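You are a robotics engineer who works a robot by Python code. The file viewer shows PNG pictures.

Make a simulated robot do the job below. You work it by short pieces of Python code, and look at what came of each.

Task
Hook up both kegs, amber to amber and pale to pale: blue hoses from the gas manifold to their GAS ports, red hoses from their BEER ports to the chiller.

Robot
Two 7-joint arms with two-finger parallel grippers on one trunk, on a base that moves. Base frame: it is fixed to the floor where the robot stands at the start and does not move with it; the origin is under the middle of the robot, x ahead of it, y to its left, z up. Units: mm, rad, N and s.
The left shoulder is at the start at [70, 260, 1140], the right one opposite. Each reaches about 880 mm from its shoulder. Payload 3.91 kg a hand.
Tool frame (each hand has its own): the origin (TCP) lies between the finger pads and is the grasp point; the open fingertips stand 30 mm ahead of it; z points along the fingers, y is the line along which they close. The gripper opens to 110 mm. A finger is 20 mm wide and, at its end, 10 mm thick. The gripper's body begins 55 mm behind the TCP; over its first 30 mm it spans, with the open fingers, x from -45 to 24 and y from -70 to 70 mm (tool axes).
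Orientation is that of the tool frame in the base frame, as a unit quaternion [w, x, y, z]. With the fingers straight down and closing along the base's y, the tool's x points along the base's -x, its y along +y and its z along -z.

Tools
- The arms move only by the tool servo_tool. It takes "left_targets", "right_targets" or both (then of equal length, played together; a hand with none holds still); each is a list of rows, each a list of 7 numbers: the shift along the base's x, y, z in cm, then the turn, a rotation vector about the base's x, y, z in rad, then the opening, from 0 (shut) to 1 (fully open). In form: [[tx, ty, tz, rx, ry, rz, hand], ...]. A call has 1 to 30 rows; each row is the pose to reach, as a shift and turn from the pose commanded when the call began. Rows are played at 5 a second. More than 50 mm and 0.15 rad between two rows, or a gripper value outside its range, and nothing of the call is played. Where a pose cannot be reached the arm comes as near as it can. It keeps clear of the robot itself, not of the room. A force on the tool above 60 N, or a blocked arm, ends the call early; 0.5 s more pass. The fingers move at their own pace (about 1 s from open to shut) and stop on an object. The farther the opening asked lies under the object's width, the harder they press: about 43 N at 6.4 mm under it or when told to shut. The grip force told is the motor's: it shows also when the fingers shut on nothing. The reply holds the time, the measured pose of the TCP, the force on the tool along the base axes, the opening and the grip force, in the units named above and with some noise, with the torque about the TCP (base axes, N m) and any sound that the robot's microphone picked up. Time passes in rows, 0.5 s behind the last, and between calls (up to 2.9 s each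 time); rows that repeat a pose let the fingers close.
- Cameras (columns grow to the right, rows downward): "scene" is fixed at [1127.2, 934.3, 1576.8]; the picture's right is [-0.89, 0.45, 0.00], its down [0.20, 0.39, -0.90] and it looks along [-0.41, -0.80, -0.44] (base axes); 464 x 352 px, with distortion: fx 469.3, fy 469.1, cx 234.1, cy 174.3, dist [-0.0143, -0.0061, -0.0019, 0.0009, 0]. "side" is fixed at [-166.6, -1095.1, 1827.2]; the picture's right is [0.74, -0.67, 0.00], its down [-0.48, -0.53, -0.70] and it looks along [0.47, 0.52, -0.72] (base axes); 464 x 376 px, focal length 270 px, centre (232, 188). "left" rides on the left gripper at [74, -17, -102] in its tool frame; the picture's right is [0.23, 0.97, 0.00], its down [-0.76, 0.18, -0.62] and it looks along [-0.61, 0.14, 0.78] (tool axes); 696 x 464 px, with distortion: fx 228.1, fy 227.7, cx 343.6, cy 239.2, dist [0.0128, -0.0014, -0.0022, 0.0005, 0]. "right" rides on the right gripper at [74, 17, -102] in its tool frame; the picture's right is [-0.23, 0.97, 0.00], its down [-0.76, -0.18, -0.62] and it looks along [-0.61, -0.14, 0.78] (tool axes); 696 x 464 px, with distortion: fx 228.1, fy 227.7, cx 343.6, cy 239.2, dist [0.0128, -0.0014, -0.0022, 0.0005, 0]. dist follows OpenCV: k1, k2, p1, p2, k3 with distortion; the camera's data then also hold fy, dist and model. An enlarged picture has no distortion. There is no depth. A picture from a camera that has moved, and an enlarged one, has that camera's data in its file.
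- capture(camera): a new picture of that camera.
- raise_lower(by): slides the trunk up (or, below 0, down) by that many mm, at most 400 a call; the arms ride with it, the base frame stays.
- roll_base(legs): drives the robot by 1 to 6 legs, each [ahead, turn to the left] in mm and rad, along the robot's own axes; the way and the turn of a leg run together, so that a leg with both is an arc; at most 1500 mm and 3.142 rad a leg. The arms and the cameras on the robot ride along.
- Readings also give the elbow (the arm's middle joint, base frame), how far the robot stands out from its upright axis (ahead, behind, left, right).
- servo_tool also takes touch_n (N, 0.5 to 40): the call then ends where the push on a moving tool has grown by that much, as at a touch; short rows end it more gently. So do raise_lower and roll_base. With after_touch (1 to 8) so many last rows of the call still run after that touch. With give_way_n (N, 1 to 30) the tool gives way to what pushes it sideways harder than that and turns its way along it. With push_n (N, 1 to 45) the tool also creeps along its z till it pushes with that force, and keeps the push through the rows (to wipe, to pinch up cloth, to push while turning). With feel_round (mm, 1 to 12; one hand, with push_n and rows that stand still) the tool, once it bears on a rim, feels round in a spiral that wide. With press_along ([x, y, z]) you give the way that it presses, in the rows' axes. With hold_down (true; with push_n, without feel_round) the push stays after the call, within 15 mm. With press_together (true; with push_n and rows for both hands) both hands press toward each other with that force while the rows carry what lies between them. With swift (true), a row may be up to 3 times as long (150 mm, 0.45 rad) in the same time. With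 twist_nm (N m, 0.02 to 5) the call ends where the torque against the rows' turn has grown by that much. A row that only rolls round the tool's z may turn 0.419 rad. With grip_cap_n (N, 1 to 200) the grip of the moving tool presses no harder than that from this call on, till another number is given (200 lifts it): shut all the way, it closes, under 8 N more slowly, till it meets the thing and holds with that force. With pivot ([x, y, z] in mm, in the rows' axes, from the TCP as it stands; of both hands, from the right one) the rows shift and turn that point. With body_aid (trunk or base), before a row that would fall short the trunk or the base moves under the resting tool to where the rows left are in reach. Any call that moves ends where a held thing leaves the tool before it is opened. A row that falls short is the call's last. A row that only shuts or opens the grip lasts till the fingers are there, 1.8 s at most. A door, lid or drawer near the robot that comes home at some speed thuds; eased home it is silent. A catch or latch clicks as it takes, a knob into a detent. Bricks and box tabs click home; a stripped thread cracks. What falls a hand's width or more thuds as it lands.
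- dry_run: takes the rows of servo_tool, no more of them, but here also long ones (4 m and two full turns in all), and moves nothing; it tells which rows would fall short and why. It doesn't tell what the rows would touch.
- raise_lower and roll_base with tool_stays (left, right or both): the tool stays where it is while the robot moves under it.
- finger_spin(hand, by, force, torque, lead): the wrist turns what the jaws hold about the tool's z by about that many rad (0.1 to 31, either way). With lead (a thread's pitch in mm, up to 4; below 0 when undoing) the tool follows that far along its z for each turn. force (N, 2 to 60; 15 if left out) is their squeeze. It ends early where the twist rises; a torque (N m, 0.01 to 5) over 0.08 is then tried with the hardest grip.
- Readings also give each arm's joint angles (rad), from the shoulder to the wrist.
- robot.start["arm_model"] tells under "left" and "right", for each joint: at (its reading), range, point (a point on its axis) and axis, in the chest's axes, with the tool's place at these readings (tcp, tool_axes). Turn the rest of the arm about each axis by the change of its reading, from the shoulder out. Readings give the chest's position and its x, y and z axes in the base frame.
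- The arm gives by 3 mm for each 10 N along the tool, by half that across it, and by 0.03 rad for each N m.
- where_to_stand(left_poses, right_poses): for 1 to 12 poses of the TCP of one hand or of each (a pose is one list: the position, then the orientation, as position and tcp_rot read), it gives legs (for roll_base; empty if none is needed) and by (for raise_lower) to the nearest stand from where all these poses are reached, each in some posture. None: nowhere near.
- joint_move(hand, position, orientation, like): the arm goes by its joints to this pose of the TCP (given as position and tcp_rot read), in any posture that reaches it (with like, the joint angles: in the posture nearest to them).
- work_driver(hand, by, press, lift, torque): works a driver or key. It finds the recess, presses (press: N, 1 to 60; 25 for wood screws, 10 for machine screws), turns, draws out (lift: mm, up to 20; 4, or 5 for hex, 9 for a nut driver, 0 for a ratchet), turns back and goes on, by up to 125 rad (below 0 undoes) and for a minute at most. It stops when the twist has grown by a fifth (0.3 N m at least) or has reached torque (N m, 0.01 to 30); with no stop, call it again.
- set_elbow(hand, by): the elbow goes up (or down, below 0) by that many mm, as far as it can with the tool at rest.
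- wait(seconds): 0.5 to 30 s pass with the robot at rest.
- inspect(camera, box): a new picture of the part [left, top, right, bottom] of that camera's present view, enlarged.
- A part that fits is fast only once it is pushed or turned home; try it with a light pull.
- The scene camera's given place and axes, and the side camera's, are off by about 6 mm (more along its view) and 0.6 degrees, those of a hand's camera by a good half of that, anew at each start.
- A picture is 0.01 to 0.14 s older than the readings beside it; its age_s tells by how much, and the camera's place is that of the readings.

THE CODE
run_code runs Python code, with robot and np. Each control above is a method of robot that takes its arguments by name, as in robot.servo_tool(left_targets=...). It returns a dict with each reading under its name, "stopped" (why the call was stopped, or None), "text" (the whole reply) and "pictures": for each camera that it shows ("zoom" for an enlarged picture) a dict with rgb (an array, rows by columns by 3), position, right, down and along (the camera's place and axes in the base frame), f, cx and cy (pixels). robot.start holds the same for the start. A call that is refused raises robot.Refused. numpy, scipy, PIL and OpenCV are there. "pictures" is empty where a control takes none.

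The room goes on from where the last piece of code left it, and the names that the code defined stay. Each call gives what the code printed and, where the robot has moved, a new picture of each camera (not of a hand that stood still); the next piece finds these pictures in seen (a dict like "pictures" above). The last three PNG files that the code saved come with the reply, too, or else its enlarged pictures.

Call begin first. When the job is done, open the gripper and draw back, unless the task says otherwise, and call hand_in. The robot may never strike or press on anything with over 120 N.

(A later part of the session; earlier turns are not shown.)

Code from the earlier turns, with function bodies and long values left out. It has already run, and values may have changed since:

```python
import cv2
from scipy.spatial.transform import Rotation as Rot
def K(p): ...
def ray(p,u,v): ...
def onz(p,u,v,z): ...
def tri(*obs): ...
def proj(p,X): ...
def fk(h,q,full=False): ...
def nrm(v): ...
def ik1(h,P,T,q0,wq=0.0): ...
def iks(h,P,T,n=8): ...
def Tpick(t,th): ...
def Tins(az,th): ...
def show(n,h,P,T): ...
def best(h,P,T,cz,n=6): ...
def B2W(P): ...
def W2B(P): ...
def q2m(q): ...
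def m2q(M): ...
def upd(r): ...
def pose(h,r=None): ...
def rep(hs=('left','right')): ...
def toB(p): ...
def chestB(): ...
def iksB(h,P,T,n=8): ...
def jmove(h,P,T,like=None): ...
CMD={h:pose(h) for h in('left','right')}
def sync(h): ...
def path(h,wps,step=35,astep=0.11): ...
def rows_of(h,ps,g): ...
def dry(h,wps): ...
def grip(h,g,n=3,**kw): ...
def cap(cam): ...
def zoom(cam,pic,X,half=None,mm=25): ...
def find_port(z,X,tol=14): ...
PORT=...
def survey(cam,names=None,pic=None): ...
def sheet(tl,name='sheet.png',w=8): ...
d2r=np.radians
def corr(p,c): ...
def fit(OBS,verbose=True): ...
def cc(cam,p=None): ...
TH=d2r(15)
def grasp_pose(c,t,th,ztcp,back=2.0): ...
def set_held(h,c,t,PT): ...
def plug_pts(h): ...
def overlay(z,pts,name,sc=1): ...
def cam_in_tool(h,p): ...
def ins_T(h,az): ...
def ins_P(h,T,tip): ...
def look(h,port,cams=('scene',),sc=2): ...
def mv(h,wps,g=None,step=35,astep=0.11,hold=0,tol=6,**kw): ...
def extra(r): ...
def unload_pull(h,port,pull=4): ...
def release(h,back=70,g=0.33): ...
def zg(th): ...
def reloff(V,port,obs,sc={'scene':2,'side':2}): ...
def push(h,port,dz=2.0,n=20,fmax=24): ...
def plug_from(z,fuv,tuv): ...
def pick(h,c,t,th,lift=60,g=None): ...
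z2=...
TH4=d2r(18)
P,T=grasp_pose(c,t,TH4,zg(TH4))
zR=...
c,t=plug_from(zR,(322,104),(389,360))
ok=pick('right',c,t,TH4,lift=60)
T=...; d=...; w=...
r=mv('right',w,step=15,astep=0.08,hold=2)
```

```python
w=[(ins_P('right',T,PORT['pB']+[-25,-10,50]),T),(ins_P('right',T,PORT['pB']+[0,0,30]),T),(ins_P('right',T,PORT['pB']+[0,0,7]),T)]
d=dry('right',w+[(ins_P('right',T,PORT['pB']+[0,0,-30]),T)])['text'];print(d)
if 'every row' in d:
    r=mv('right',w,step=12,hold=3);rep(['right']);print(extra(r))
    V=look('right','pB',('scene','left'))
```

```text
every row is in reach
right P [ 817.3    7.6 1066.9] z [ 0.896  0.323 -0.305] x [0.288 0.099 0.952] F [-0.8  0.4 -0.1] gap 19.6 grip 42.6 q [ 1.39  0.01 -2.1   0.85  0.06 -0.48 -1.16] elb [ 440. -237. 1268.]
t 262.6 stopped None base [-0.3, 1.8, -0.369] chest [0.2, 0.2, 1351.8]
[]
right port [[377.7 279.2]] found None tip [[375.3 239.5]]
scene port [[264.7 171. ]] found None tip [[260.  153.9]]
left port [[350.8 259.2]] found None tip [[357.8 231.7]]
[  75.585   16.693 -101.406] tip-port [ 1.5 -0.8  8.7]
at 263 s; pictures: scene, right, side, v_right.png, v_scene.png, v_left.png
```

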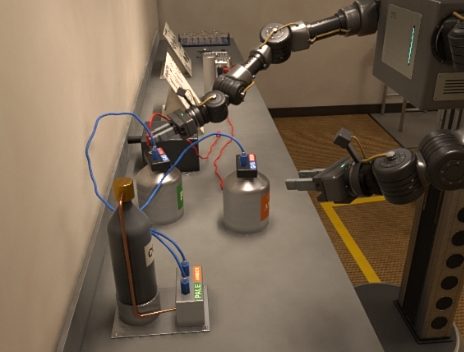

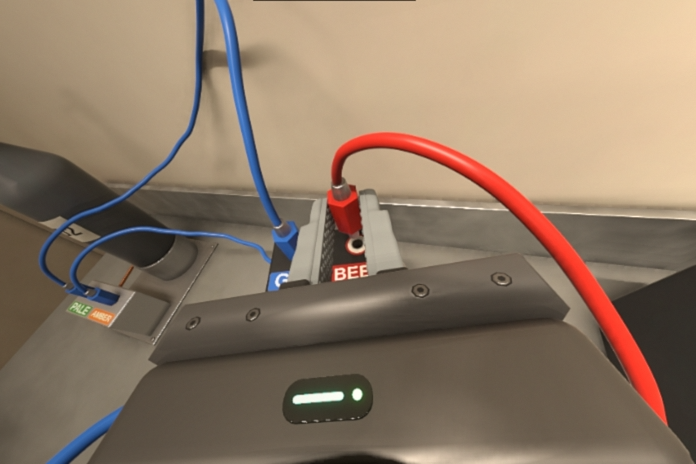

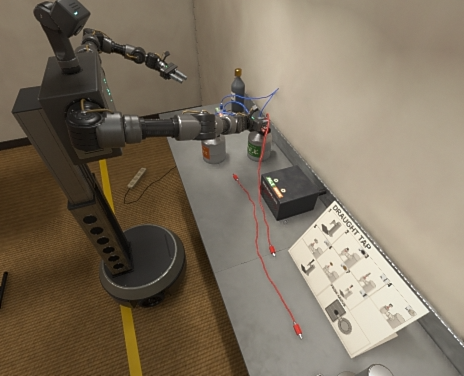

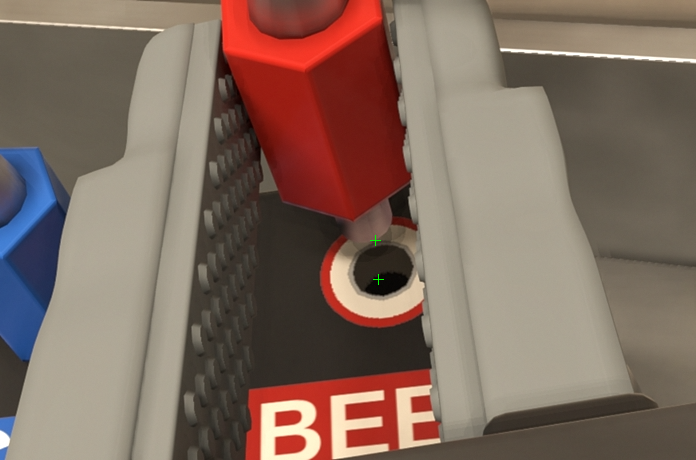

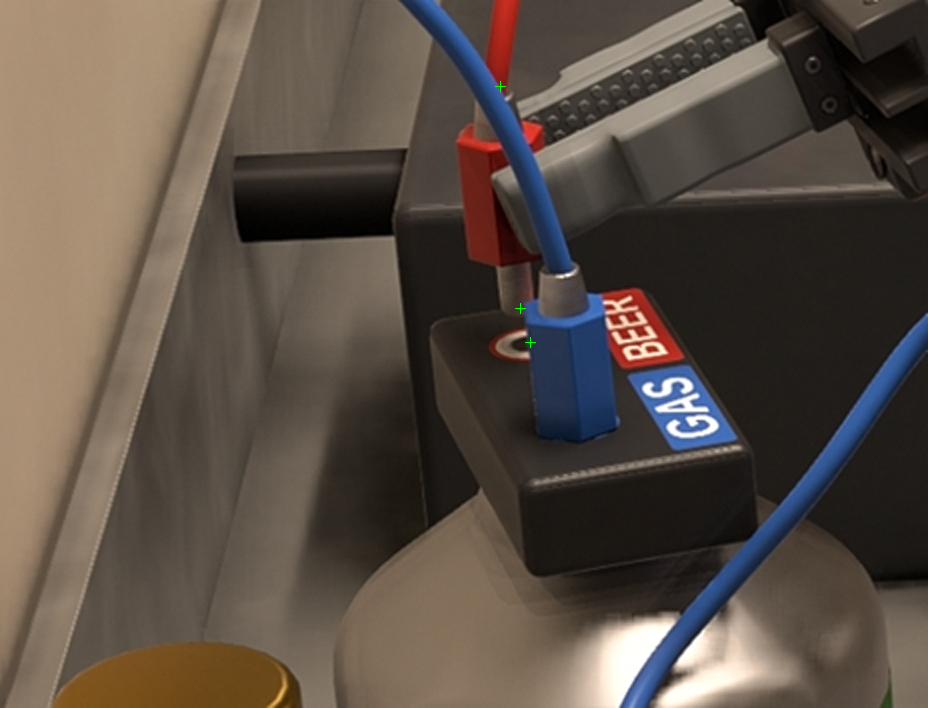

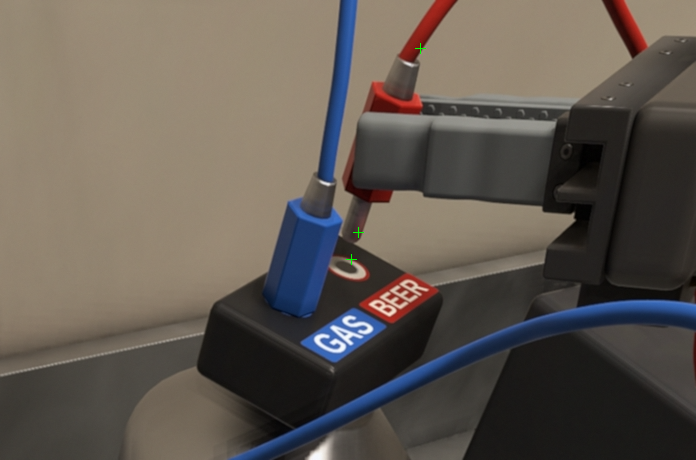

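```python
o=reloff(V,'pB',{'right':((367,225),(383,271)),'scene':((517,309),(530,344)),'left':((351,236),(345,267))})
mv('right',[(CMD['right'][0]-o+[0,0,3],None)],step=4,hold=2)
ok=push('right','pB');print(ok)
if ok:
    unload_pull('right','pB',pull=2.5);release('right',g=0.3)
    p=cap('right');z=zoom('right',p,PORT['pB']+[0,15,15],mm=55)
else: V=look('right','pB',('scene','left'))
```

```text
tip-port [1.76 0.88 9.89] [0.2, 0.4, 0.4]
cmd z 1056.4 tip-port [ 1.3 -2.5  2.5] F [0.8 0.2 0.1] M [ 0.02 -0.   -0.02] []
cmd z 1054.4 tip-port [-0.2 -2.  -1.9] F [ 0.5  0.1 -0.9] M [ 0.06 -0.01 -0.02] []
cmd z 1052.4 tip-port [-1.2 -2.3 -3.2] F [-0.8 -0.2  1.2] M [ 0.06 -0.04 -0.02] []
cmd z 1050.4 tip-port [-1.  -1.4 -3.9] F [ 0.2 -0.8  2.8] M [ 0.04 -0.05  0.  ] []
cmd z 1048.4 tip-port [-0.1 -1.7 -5.2] F [ 0.3 -0.7  4. ] M [ 0.04 -0.1   0.03] []
cmd z 1046.4 tip-port [-0.  -0.7 -9.4] F [ 1.1 -0.2  2.8] M [ 0.04 -0.1  -0.02] []
cmd z 1044.4 tip-port [-0.7 -1.7 -8.6] F [-0.8 -0.7  3.6] M [ 0.03 -0.1   0.01] []
cmd z 1042.4 tip-port [-0.1 -1.4 -9.4] F [-0.7 -0.4  7. ] M [ 0.09 -0.18 -0.01] []
cmd z 1040.4 tip-port [-0.2 -1.3 -9.8] F [ 0.  -1.7  8.8] M [ 0.06 -0.22 -0.03] []
cmd z 1038.4 tip-port [ -0.2  -2.1 -10.9] F [ 1.  -1.1 10.8] M [ 0.06 -0.29 -0.05] []
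cmd z 1036.4 tip-port [ -0.1  -2.1 -11.4] F [ 0.3 -1.4 12.3] M [ 0.03 -0.33 -0.05] []
cmd z 1034.4 tip-port [ -1.6  -2.4 -11.4] F [-0.8 -1.9 15.8] M [ 0.07 -0.35  0.  ] []
cmd z 1032.4 tip-port [ -0.4  -1.5 -17.3] F [-1.4  0.4 11.1] M [ 0.03 -0.16 -0.02] ['heard: snap']
cmd z 1030.4 tip-port [ -0.3  -1.5 -17.4] F [-0.2 -0.9 14.1] M [ 0.05 -0.29 -0.02] []
True
pull: cmd 1040.4 [ -0.5  -1.6 -17.3] [ 1.7  1.3 -1.8]
pull: cmd 1041.9 [ -0.7  -1.6 -16. ] [-0.1 -0.1 -4.1]
rest [ -0.8  -1.7 -16. ] [-1.4  1.8 -0.6]
[] [-0.   0.1 -0.7]
at 280 s; pictures: scene, right, side, 501_zoom.png
```

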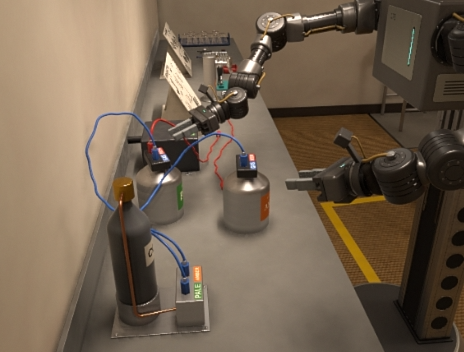

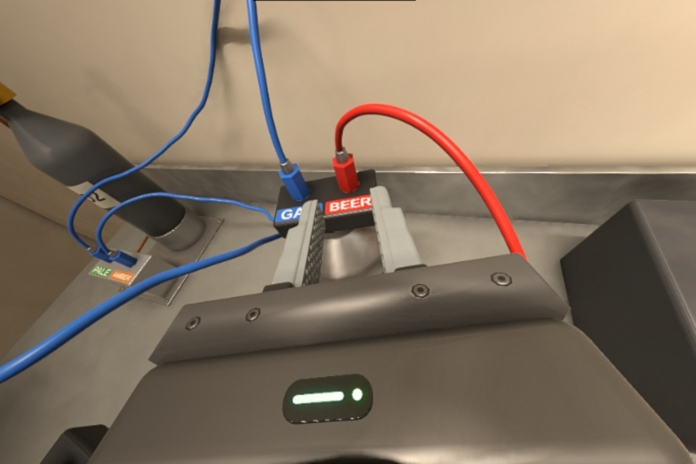

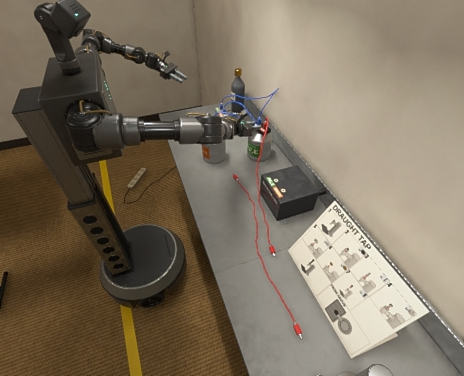

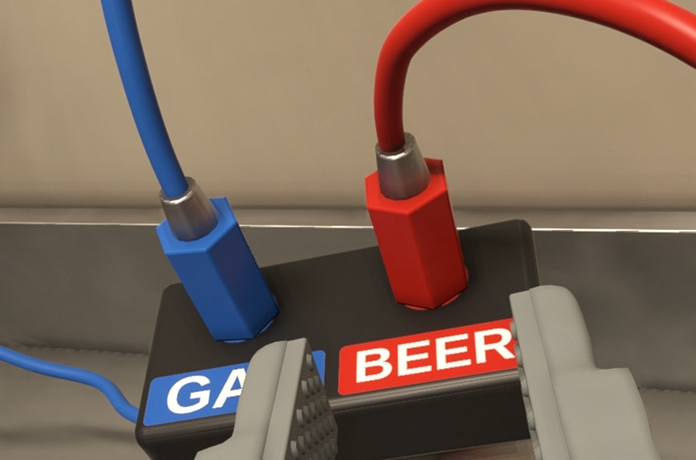

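```python
pD=cap('side');X=onz(cc('side',pD),272,250,830);zD_=cc('side',zoom('side',pD,X,mm=60));print(X)
w=[([690,-40,1130],None),([600,-250,1130],Tins(0.6,d2r(35)))]
d=dry('right',w)['text'];print(d)
if 'every row' in d: mv('right',w,hold=1,g=0.33);rep(['right'])
for thd in[5,12,20]:
    for cz in[1250,1300,1350]:
        P,T=grasp_pose(X,[0,-1,0],d2r(thd),853)
        print(thd,cz,'R',best('right',P,T,cz,10))
print('card corner',onz(cc('side',pD),288,250,820))
```

```text
[ 610.487 -571.29   830.   ]
every row is in reach
right P [ 600.4 -249.8 1131.6] z [ 0.682  0.459 -0.57 ] x [0.474 0.316 0.822] F [0.3 0.4 0.3] gap 36.6 grip 0.1 q [ 1.78  0.97 -2.14  2.02 -0.22 -0.37 -1.38] elb [ 302. -557. 1381.]
t 282.2 stopped None base [-0.3, 1.8, -0.369] chest [0.9, -0.2, 1350.2]
5 1250 R (0.46, [1.0, 0.3, 0.2, 0.6, 1.0, -1.5, 0.2])
5 1300 R (0.48, [0.8, 0.4, 0.3, 0.7, -0.1, -1.5, 1.2])
5 1350 R (0.36, [0.9, 0.4, 0.2, 0.4, 0.1, -1.3, 1.0])
12 1250 R (0.34, [0.8, 0.4, 0.2, 0.9, -0.5, -1.7, 1.6])
12 1300 R (0.54, [0.9, 0.3, 0.2, 0.6, 0.8, -1.3, 0.4])
12 1350 R (0.44, [0.8, 0.3, 0.2, 0.5, 0.4, -1.2, 0.8])
20 1250 R (0.45, [1.4, 0.1, 1.8, 0.8, 1.0, 0.2, -0.9])
20 1300 R (0.63, [0.8, 0.3, 0.0, 0.7, 0.8, -1.4, 0.6])
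20 1350 R (0.63, [0.7, 0.4, -0.1, 0.7, -0.1, -1.3, 1.5])
card corner [ 677.924 -589.808  820.   ]
at 282 s; pictures: scene, right, side, 504_zoom.png
```

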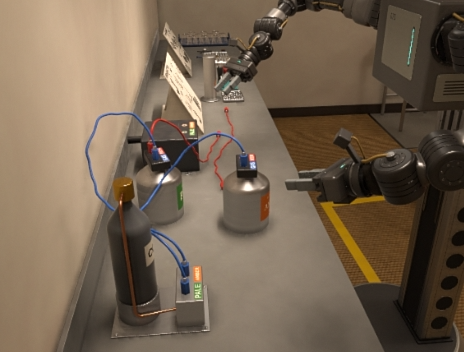

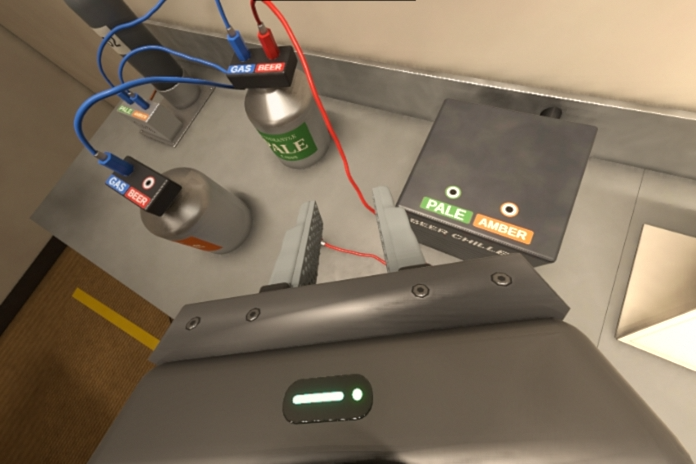

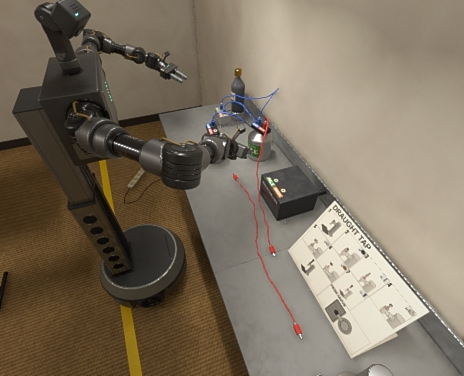

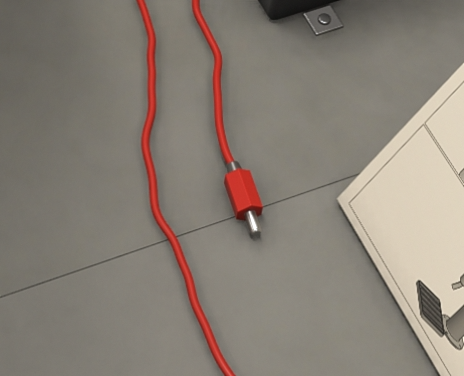

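```python
c,t=plug_from(zD_,(233,163),(255,234))
print('card',onz(zD_,338,202,820),onz(zD_,440,376,820))
pS=cc('scene',cap('scene'));pD=cc('side',cap('side'))
print('card top',tri((pS,167,53),(pD,334,200)))
for thd in[12,18]:
    th=d2r(thd);P,T=grasp_pose(c,t,th,zg(th))
    w=[([590,-450,1060],Tins(1.3,d2r(65))),(P+[0,10,130],T),(P+[0,5,75],T)]
    print(thd,dry('right',w+[(P,T)])['text'])
```

```text
len 57.1 c [ 611.3 -572.8  830. ] t [-0.188 -0.982  0.   ]
card [ 675.185 -595.599  820.   ] [ 675.196 -732.064  820.   ]
card top (array([ 792.363, -630.161, 1150.61 ]), [16.9, 16.9])
12 right hand would fall short: row 12 (row 12: joint 3 at its end (1 is at the shoulder); short by 38.0 mm and 0.0 rad; another posture of the arm reaches the last pose; with body_aid the robot looks for a place from which the rows are in reach)
18 right hand would fall short: row 12 (row 12: joint 3 at its end (1 is at the shoulder); short by 39.0 mm and 0.0 rad; another posture of the arm reaches the last pose; with body_aid the robot looks for a place from which the rows are in reach)
at 282 s; pictures: scene, side
```

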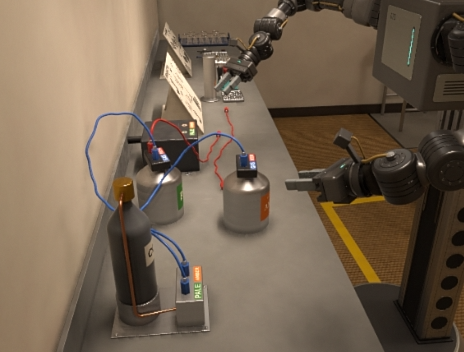

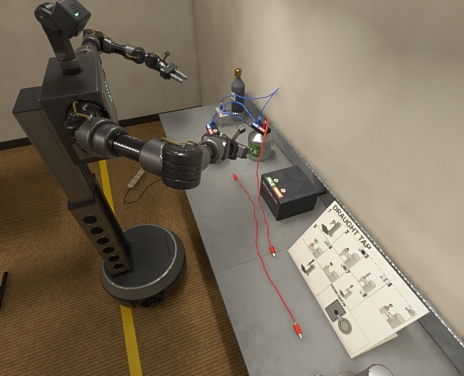

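```python
r=upd(robot.raise_lower(by=-90,tool_stays='both'));rep()
for thd in[8,12,18]:
    th=d2r(thd);P,T=grasp_pose(c,t,th,zg(th))
    w=[([590,-450,1060],Tins(1.3,d2r(65))),(P+[0,10,130],T),(P+[0,5,75],T)]
    print(thd,dry('right',w+[(P-[0,0,5],T)])['text'])
```

```text
left P [ 498.8  479.2 1148.6] z [ 0.656 -0.673 -0.341] x [ 0.241 -0.24   0.94 ] F [ 0.2  0.2 -0.5] gap 36.4 grip 0.0 q [ 1.35  1.65 -1.43  1.86 -0.34  0.55 -1.8 ] elb [  68.  641. 1264.]
right P [ 600.3 -250.  1131.9] z [ 0.683  0.46  -0.568] x [0.472 0.315 0.823] F [0.8 0.7 0. ] gap 36.6 grip 0.0 q [ 2.    0.98 -2.1   2.06 -0.44 -0.28 -1.2 ] elb [ 284. -561. 1341.]
t 284.2 stopped None base [-0.3, 1.8, -0.369] chest [1.1, 1.0, 1258.9]
8 every row is in reach
12 every row is in reach
18 every row is in reach
at 284 s; pictures: scene, side
```

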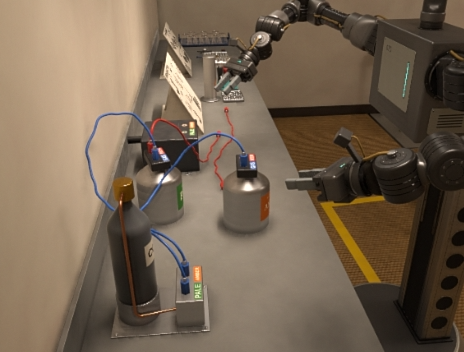

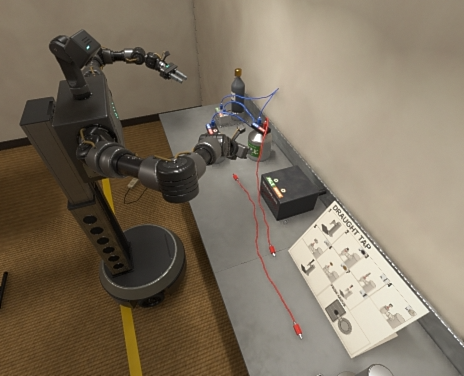

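```python
P,T=grasp_pose(c,t,TH,zg(TH))
w=[([590,-450,1060],Tins(1.3,d2r(65))),(P+[-10,10,130],T),(P+[0,5,75],T)]
r=mv('right',w,step=25,hold=2);rep(['right']);print(extra(r))
pR=cap('right');zR=cc('right',zoom('right',pR,c,mm=45));overlay(zR,[c+29.5*t,c-25.3*t],'a.png');
```

```text
right P [ 613.9 -561.1  930. ] z [-0.042 -0.254 -0.966] x [ 0.185  0.948 -0.258] F [-0.1 -0.   0.4] gap 36.6 grip 0.0 q [ 1.64  0.57 -2.38  0.76 -1.16  0.34 -2.68] elb [ 402. -446. 1259.]
t 288.7 stopped None base [-0.3, 1.8, -0.369] chest [0.8, 1.2, 1258.8]
[]
at 289 s; pictures: scene, right, side, a.png
```

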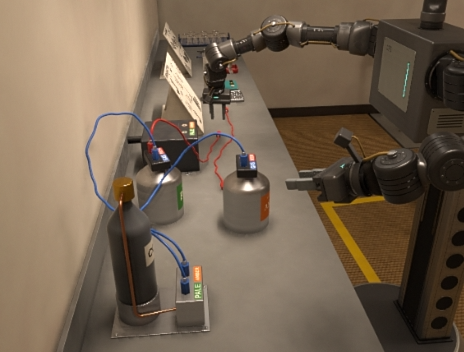

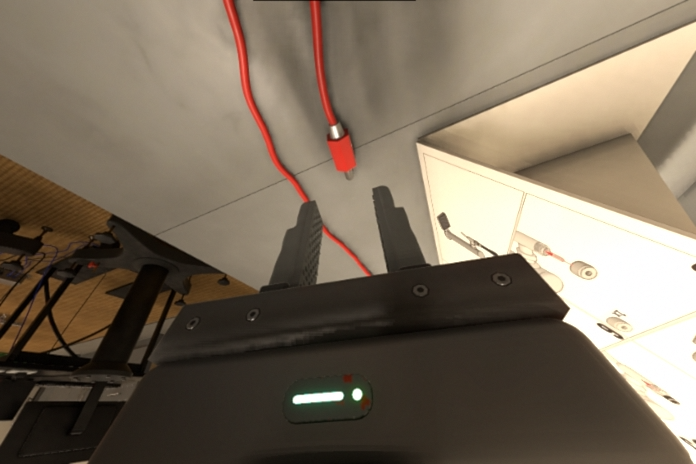

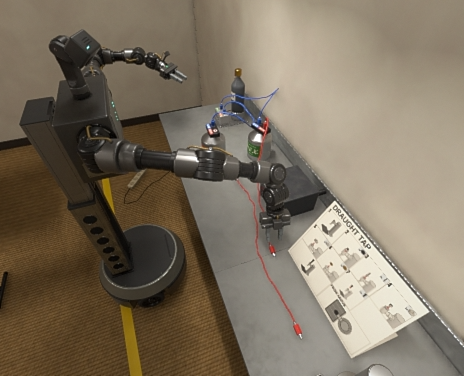

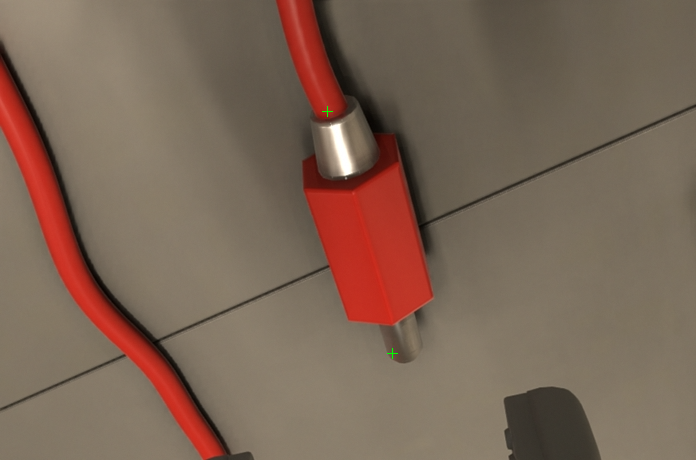

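```python
c,t=plug_from(zR,(334,110),(403,346))
ok=pick('right',c,t,TH,lift=40)
if ok:
    T=ins_T('right',0.35)
    w=[([595,-490,980],CMD['right'][1]),([590,-400,1080],Tins(1.25,d2r(60))),([640,-350,1150],T)]
    d=dry('right',w+[(ins_P('right',T,PORT['cP']+[0,0,100]),T),(ins_P('right',T,PORT['cP']+[0,0,-30]),T)])['text'];print(d)
    if 'every row' in d:
        r=mv('right',w,step=18,astep=0.08,hold=2);rep(['right']);print(extra(r))
```

```text
len 53.5 c [ 613.3 -572.7  830. ] t [-0.16  -0.987  0.   ]
right P [ 615.3 -565.4  854.8] z [-0.039 -0.252 -0.967] x [ 0.163  0.953 -0.255] F [-0.3 -0.8  0.8] gap 19.4 grip 42.6 q [ 1.45  0.5  -2.43  0.55 -1.02  0.43 -2.7 ] elb [ 404. -422. 1194.]
t 294.6 stopped None base [-0.3, 1.8, -0.369] chest [1.1, 1.1, 1258.8]
{'c': array([-1.412,  0.   , 24.897]), 'a': array([-0.966,  0.   ,  0.259])}
right P [ 614.9 -566.1  893.6] z [-0.039 -0.252 -0.967] x [ 0.163  0.953 -0.255] F [ 0.3  0.2 -0.1] gap 19.4 grip 43.4 q [ 1.56  0.54 -2.4   0.67 -1.08  0.38 -2.7 ] elb [ 408. -438. 1233.]
t 295.8 stopped None base [-0.3, 1.8, -0.369] chest [1.2, 1.1, 1258.8]
[]
every row is in reach
right P [ 640.4 -351.2 1152. ] z [ 0.91   0.328 -0.255] x [0.243 0.079 0.967] F [ 0.7 -0.8 -0.6] gap 19.4 grip 43.5 q [ 1.46  1.22 -1.57  1.99 -0.17 -0.42 -1.53] elb [ 226. -605. 1241.]
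t 303.3 stopped None base [-0.3, 1.8, -0.369] chest [1.2, 1.0, 1258.8]
[]
at 303 s; pictures: scene, right, side, held.png
```

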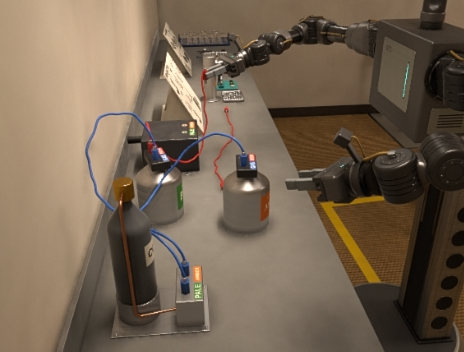

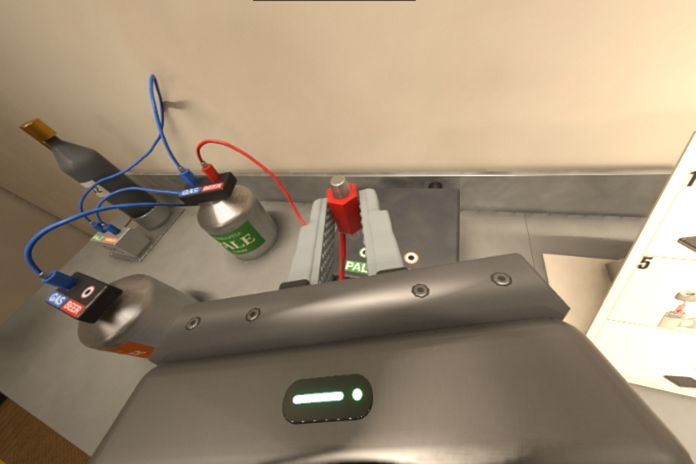

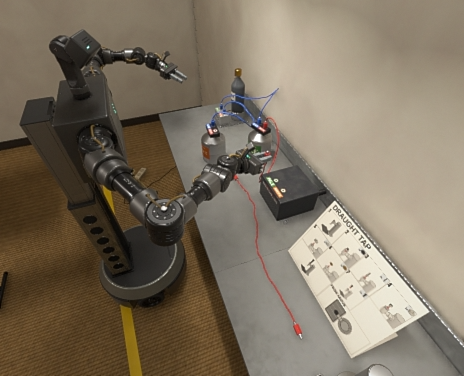

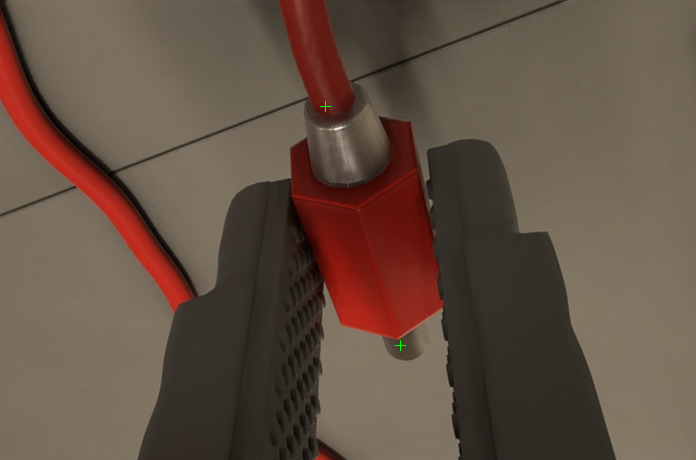

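```python
cq,aq=plug_pts('right')
z=zoom('right',cap('right'),cq,mm=45);z=zoom('scene',cap('scene'),cq,mm=60);z=zoom('left',cap('left'),cq,mm=90)
```

```text
at 303 s; pictures: 533_zoom.png, 535_zoom.png, 537_zoom.png
```

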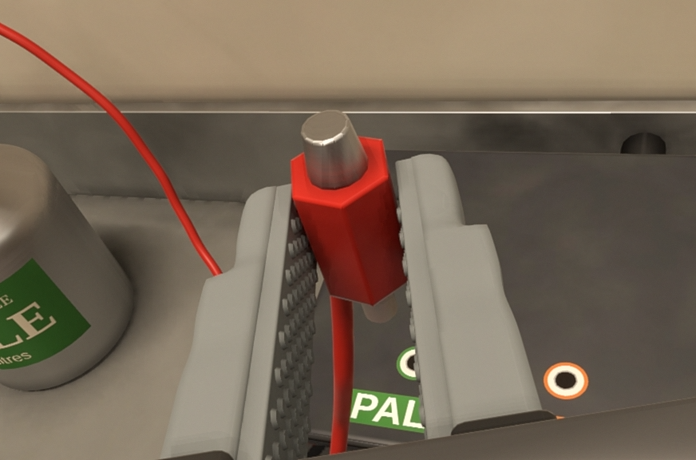

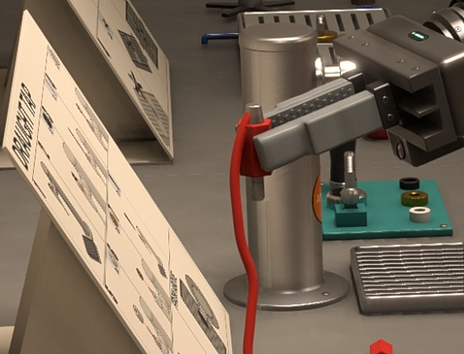

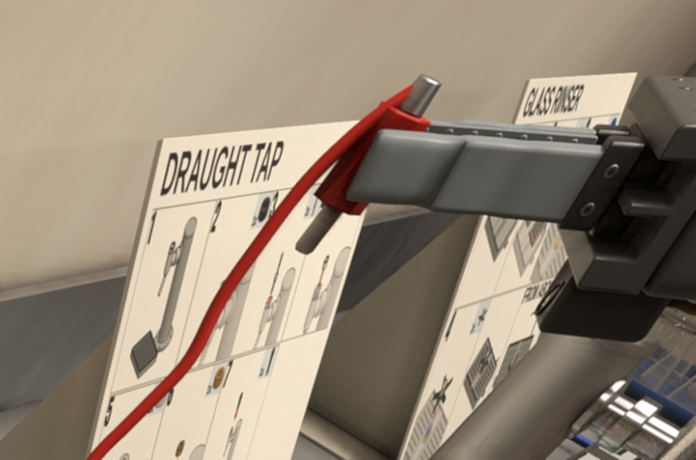

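```python
Tp=Tpick(t,TH)
tl=[]
def snapshot(h,cam='left',mm=110):
    cq,aq=plug_pts(h);z=zoom(cam,cap(cam),cq,mm=mm)
    return cv2.resize(z['rgb'],(464,330)) if z is not None else np.zeros((330,464,3),np.uint8)
for w in [[([610,-380,1110],Tins(0.85,d2r(38)))],[([590,-400,1080],Tins(1.25,d2r(60)))],[([595,-450,1020],Tins(1.35,d2r(85)))],[([595,-490,980],Tp)]]:
    r=mv('right',w,step=18,astep=0.08,hold=2);print(extra(r),W2B(r['right_contact_force']).round(1))
    tl+=[snapshot('right','scene',110),snapshot('right','side',110)]
sheet(tl[0::2]+tl[1::2],w=4)
```

```text
[] [ 0.1  0.8 -1.2]
[] [-0.1  0.9 -0.6]
[] [ 0.   0.8 -0.5]
[] [ 0.6 -0.8 -0.6]
at 311 s; pictures: scene, right, side, sheet.png
```

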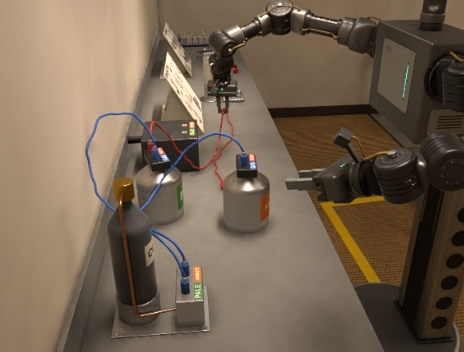

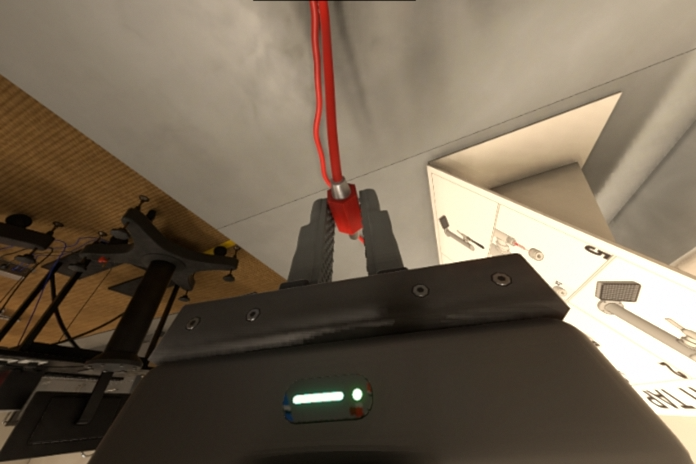

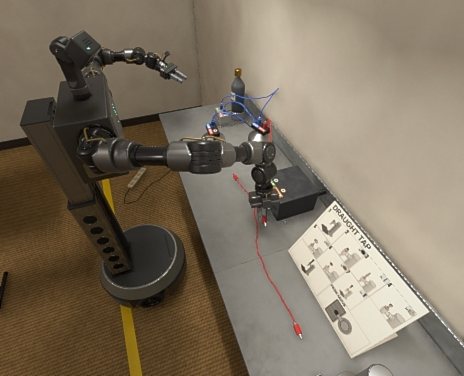

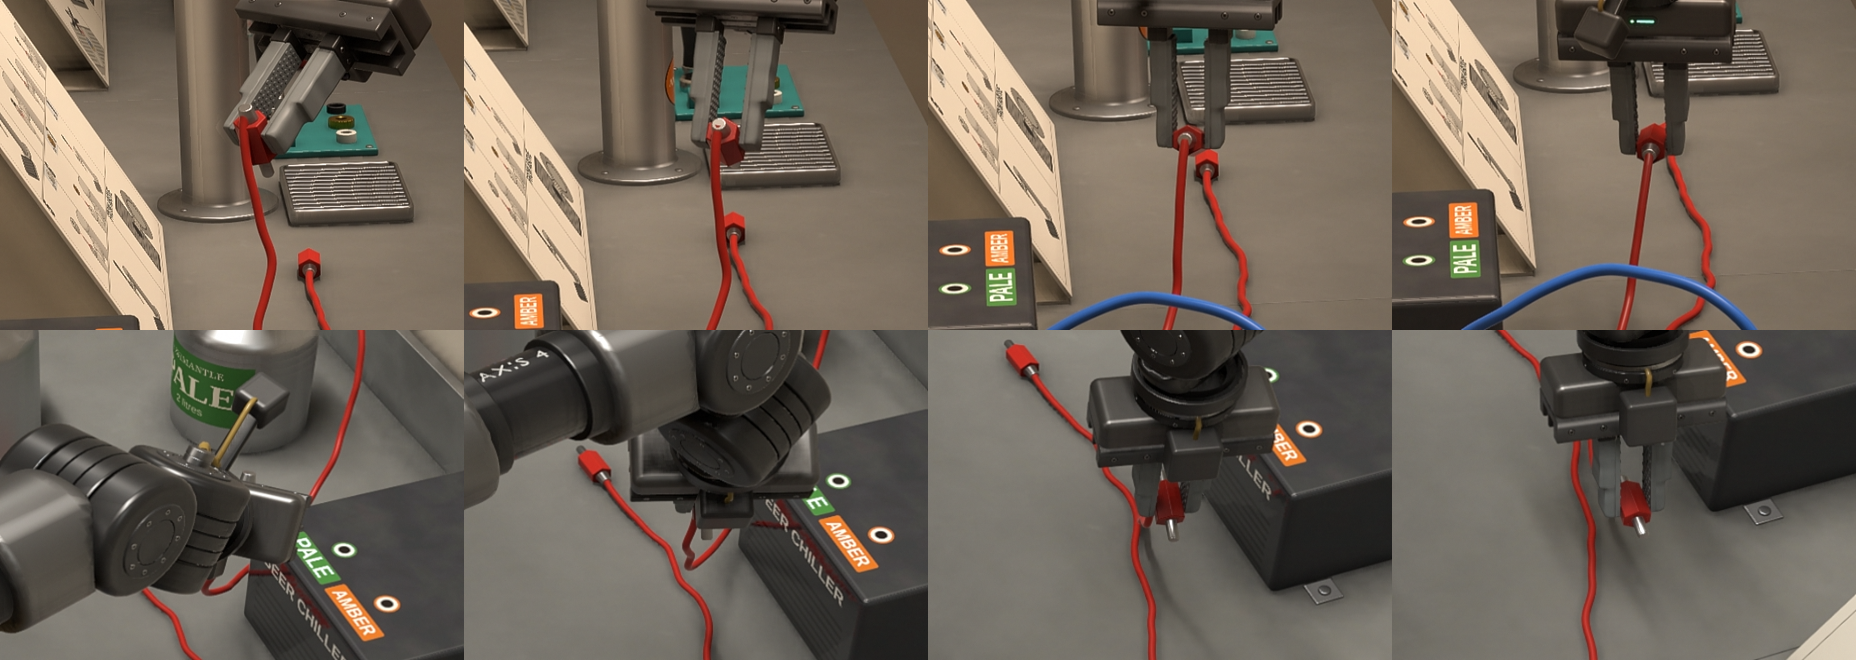

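```python
tl=[]
for ang in[35,70,100]:
    Tn=Rot.from_rotvec(t*d2r(ang)).as_matrix()@Tp
    w=[([610,-480,1000],Tn)]
    d=dry('right',w)['text']
    if 'every row' not in d: print(ang,d);break
    r=mv('right',w,step=18,astep=0.08,hold=3);print(ang,extra(r));rep(['right'])
    tl+=[snapshot('right','right',90),snapshot('right','side',110)]
sheet(tl[0::2]+tl[1::2],w=len(tl)//2)
```

```text
35 []
right P [ 610.4 -481.3 1002.6] z [ 0.508 -0.34  -0.791] x [ 0.303  0.931 -0.205] F [ 0.2  0.6 -0.8] gap 19.4 grip 43.2 q [ 1.83  0.91 -2.14  1.72 -1.05 -0.54 -2.14] elb [ 320. -544. 1311.]
t 313.2 stopped None base [-0.3, 1.8, -0.369] chest [0.2, -0.4, 1261.2]
70 []
right P [ 612.  -480.2 1002.7] z [ 0.857 -0.397 -0.329] x [ 0.393  0.916 -0.082] F [-0.1 -0.   0.2] gap 19.4 grip 43.1 q [ 1.73  1.02 -2.49  1.92  0.26 -1.19 -2.8 ] elb [ 284. -572. 1270.]
t 315.5 stopped None base [-0.3, 1.8, -0.369] chest [-0.2, 1.0, 1258.8]
100 right hand would fall short: row 1, 2, 3 (row 1: joint 3, 7 at its end (1 is at the shoulder); short by 2.0 mm and 0.105 rad; another posture of the arm reaches the last pose; with body_aid the robot looks for a place from which the rows are in reach)
at 316 s; pictures: scene, right, side, sheet.png
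```

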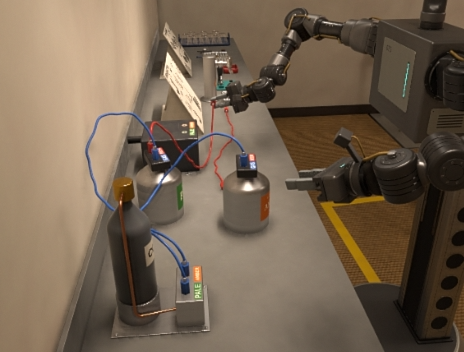

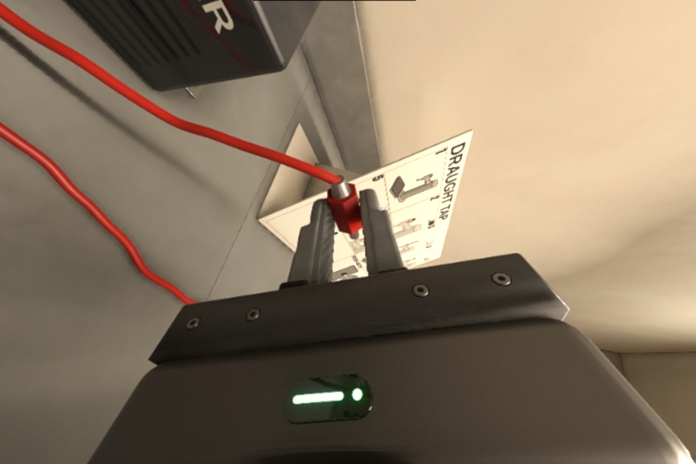

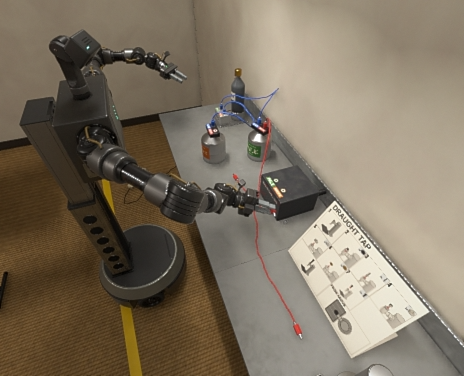

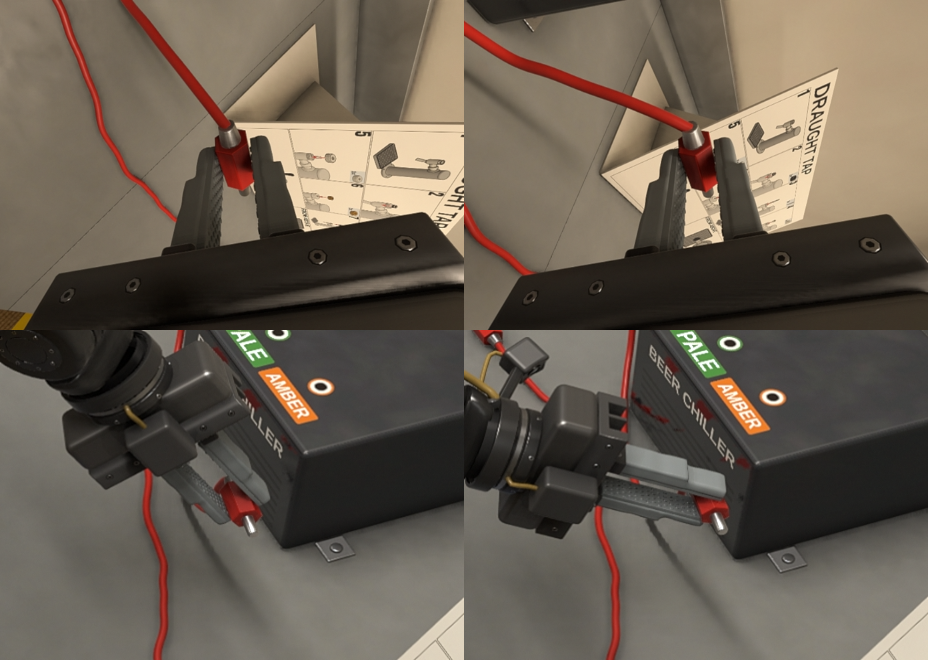

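```python
tl=[]
for ang,P in[(30,[590,-480,1000]),(0,[570,-470,1000]),(-25,[540,-450,1000]),(-50,[510,-430,1000])]:
    Tn=Rot.from_rotvec(t*d2r(ang)).as_matrix()@Tp
    w=[(P,Tn)]
    d=dry('right',w)['text']
    if 'every row' not in d: print(ang,d);break
    r=mv('right',w,step=18,astep=0.08,hold=3);print(ang,extra(r));rep(['right'])
    tl+=[snapshot('right','right',70),snapshot('right','scene',70)]
sheet(tl[0::2]+tl[1::2],w=len(tl)//2)
```

```text
30 []
right P [ 590.8 -481.6 1002. ] z [ 0.446 -0.333 -0.831] x [ 0.285  0.933 -0.221] F [-0.7  0.6 -0.2] gap 19.4 grip 42.9 q [ 1.77  0.95 -1.98  1.74 -1.21 -0.51 -2.16] elb [ 313. -552. 1296.]
t 318.0 stopped None base [-0.3, 1.8, -0.369] chest [-0.4, 0.8, 1258.8]
0 []
right P [ 571.3 -470.8 1000.7] z [-0.032 -0.253 -0.967] x [ 0.162  0.953 -0.255] F [-1.   0.6 -0.1] gap 19.4 grip 42.8 q [ 1.88  0.68 -2.23  1.36 -1.35  0.14 -2.35] elb [ 373. -481. 1333.]
t 320.1 stopped None base [-0.3, 1.8, -0.369] chest [-0.4, 0.8, 1258.4]
-25 []
right P [ 539.9 -450.1 1001.1] z [-0.417 -0.187 -0.89 ] x [ 0.06   0.971 -0.233] F [-1.  -0.4 -0.8] gap 19.4 grip 42.7 q [ 1.83  0.41 -2.54  1.04 -1.48  0.67 -2.66] elb [ 417. -397. 1327.]
t 322.1 stopped None base [-0.3, 1.8, -0.369] chest [0.1, 1.1, 1259.0]
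-50 right hand would fall short: row 1, 2, 3 (row 1: joint 3, 5 at its end (1 is at the shoulder); short by 10.0 mm and 0.14 rad; the last pose is in reach with the trunk moved by -100.0 mm; with body_aid the robot looks for a place from which the rows are in reach)
at 322 s; pictures: scene, right, side, sheet.png
```

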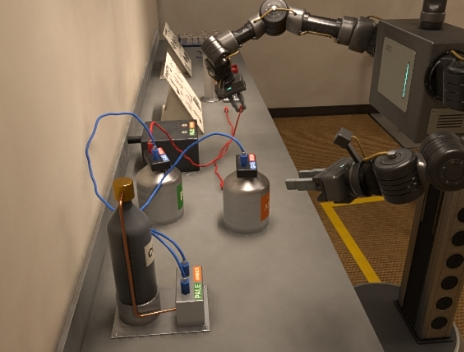

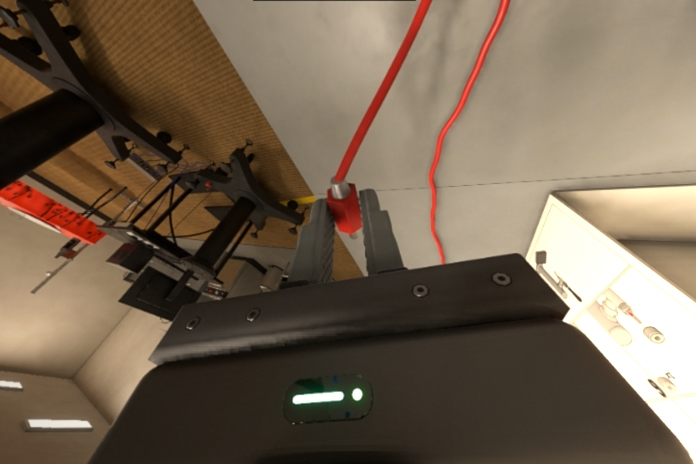

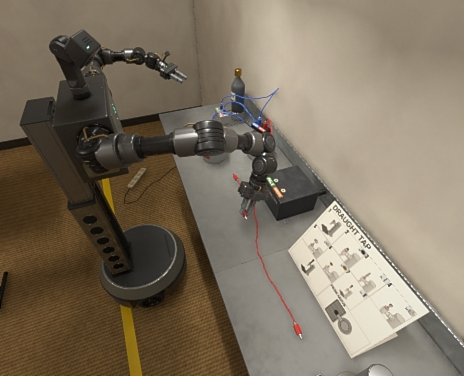

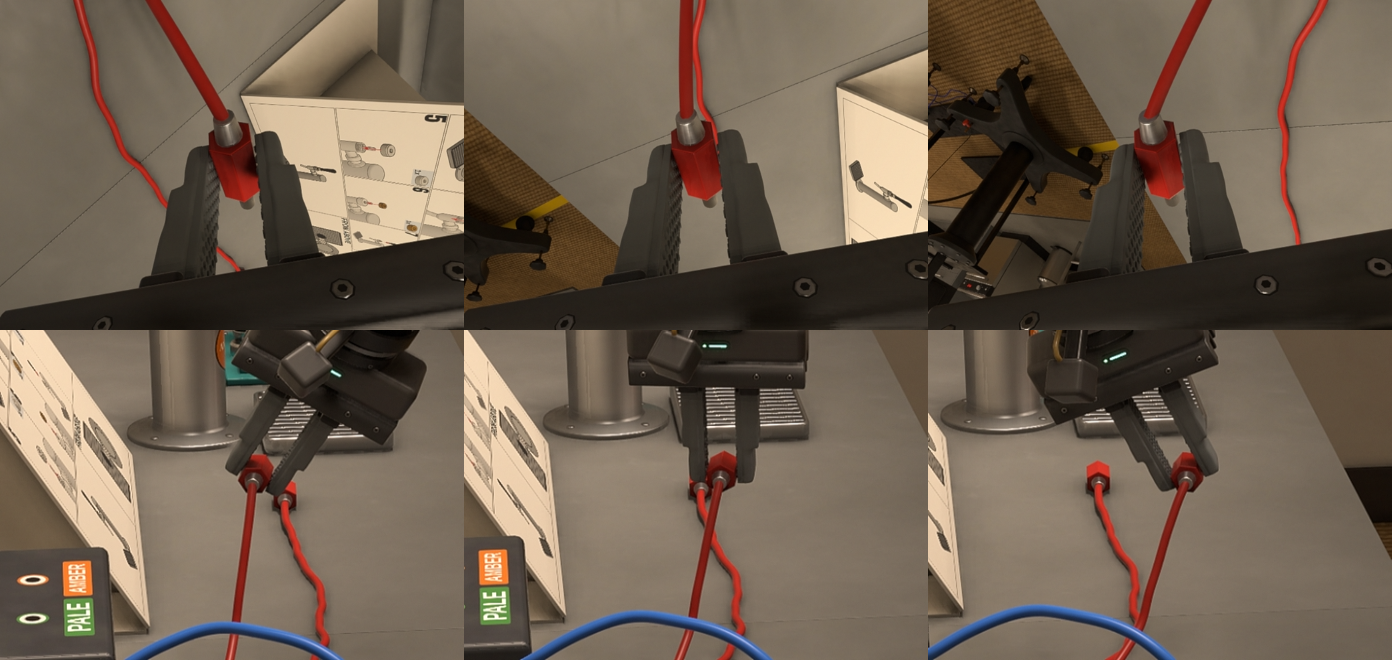

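```python
T=ins_T('right',0.35)
w=[([570,-450,1010],Tp),([590,-400,1100],Tins(1.25,d2r(60))),([650,-340,1230],T),([780,-280,1240],T)]
d=dry('right',w+[([780,-260,1060],T),(ins_P('right',T,PORT['cP']+[0,0,40]),T),(ins_P('right',T,PORT['cP']+[0,0,-30]),T)])['text'];print(d)
if 'every row' in d:
    r=mv('right',w,step=18,astep=0.08,hold=3);rep(['right']);print(extra(r))
    z=zoom('side',cap('side'),[760,-200,1000],mm=300)
```

```text
every row is in reach
right P [ 778.4 -280.3 1241.3] z [ 0.919  0.307 -0.248] x [0.236 0.076 0.969] F [ 0.7  0.8 -0.9] gap 19.4 grip 43.2 q [ 1.77  0.8  -1.74  1.52 -0.31 -0.34 -1.33] elb [ 349. -512. 1312.]
t 331.2 stopped None base [-0.3, 1.8, -0.369] chest [-0.4, 0.8, 1259.0]
[]
at 331 s; pictures: scene, right, side, 597_zoom.png
```

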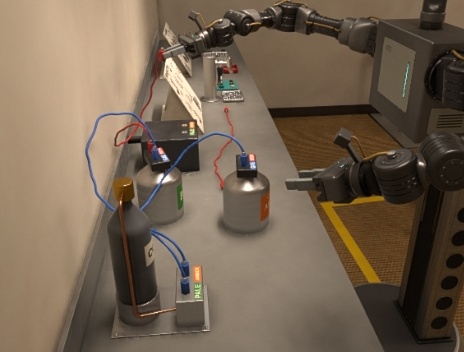

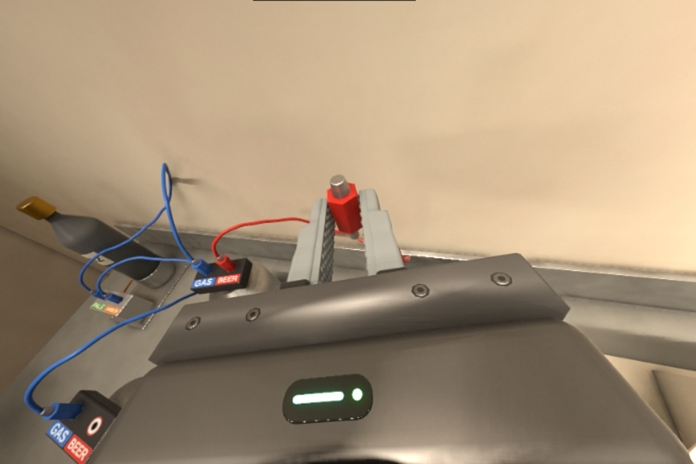

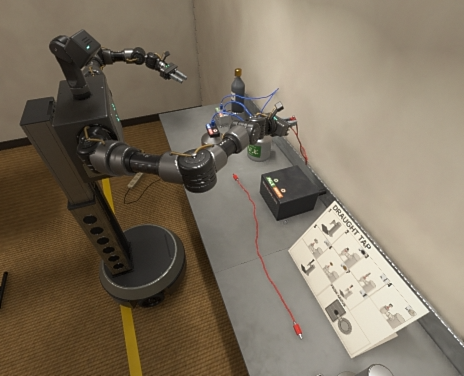

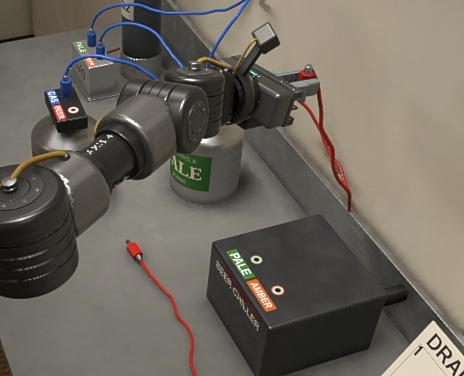

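```python
w=[(ins_P('right',T,PORT['cP']+[10,10,130]),T),(ins_P('right',T,PORT['cP']+[0,0,45]),T)]
r=mv('right',w,step=12,hold=3);rep(['right']);print(extra(r))
z=zoom('side',cap('side'),[800,-250,980],mm=160);z=zoom('scene',cap('scene'),[800,-280,980],mm=130)
```

```text
right P [ 725.9 -313.4 1033.9] z [ 0.919  0.302 -0.253] x [0.24  0.079 0.968] F [ 0.2 -0.9  0.4] gap 19.4 grip 42.9 q [ 1.4   0.91 -1.89  1.61  0.23 -0.39 -1.6 ] elb [ 321. -541. 1203.]
t 337.6 stopped None base [-0.3, 1.8, -0.369] chest [-0.1, 1.8, 1256.2]
[]
at 338 s; pictures: scene, right, side, 601_zoom.png, 603_zoom.png
```

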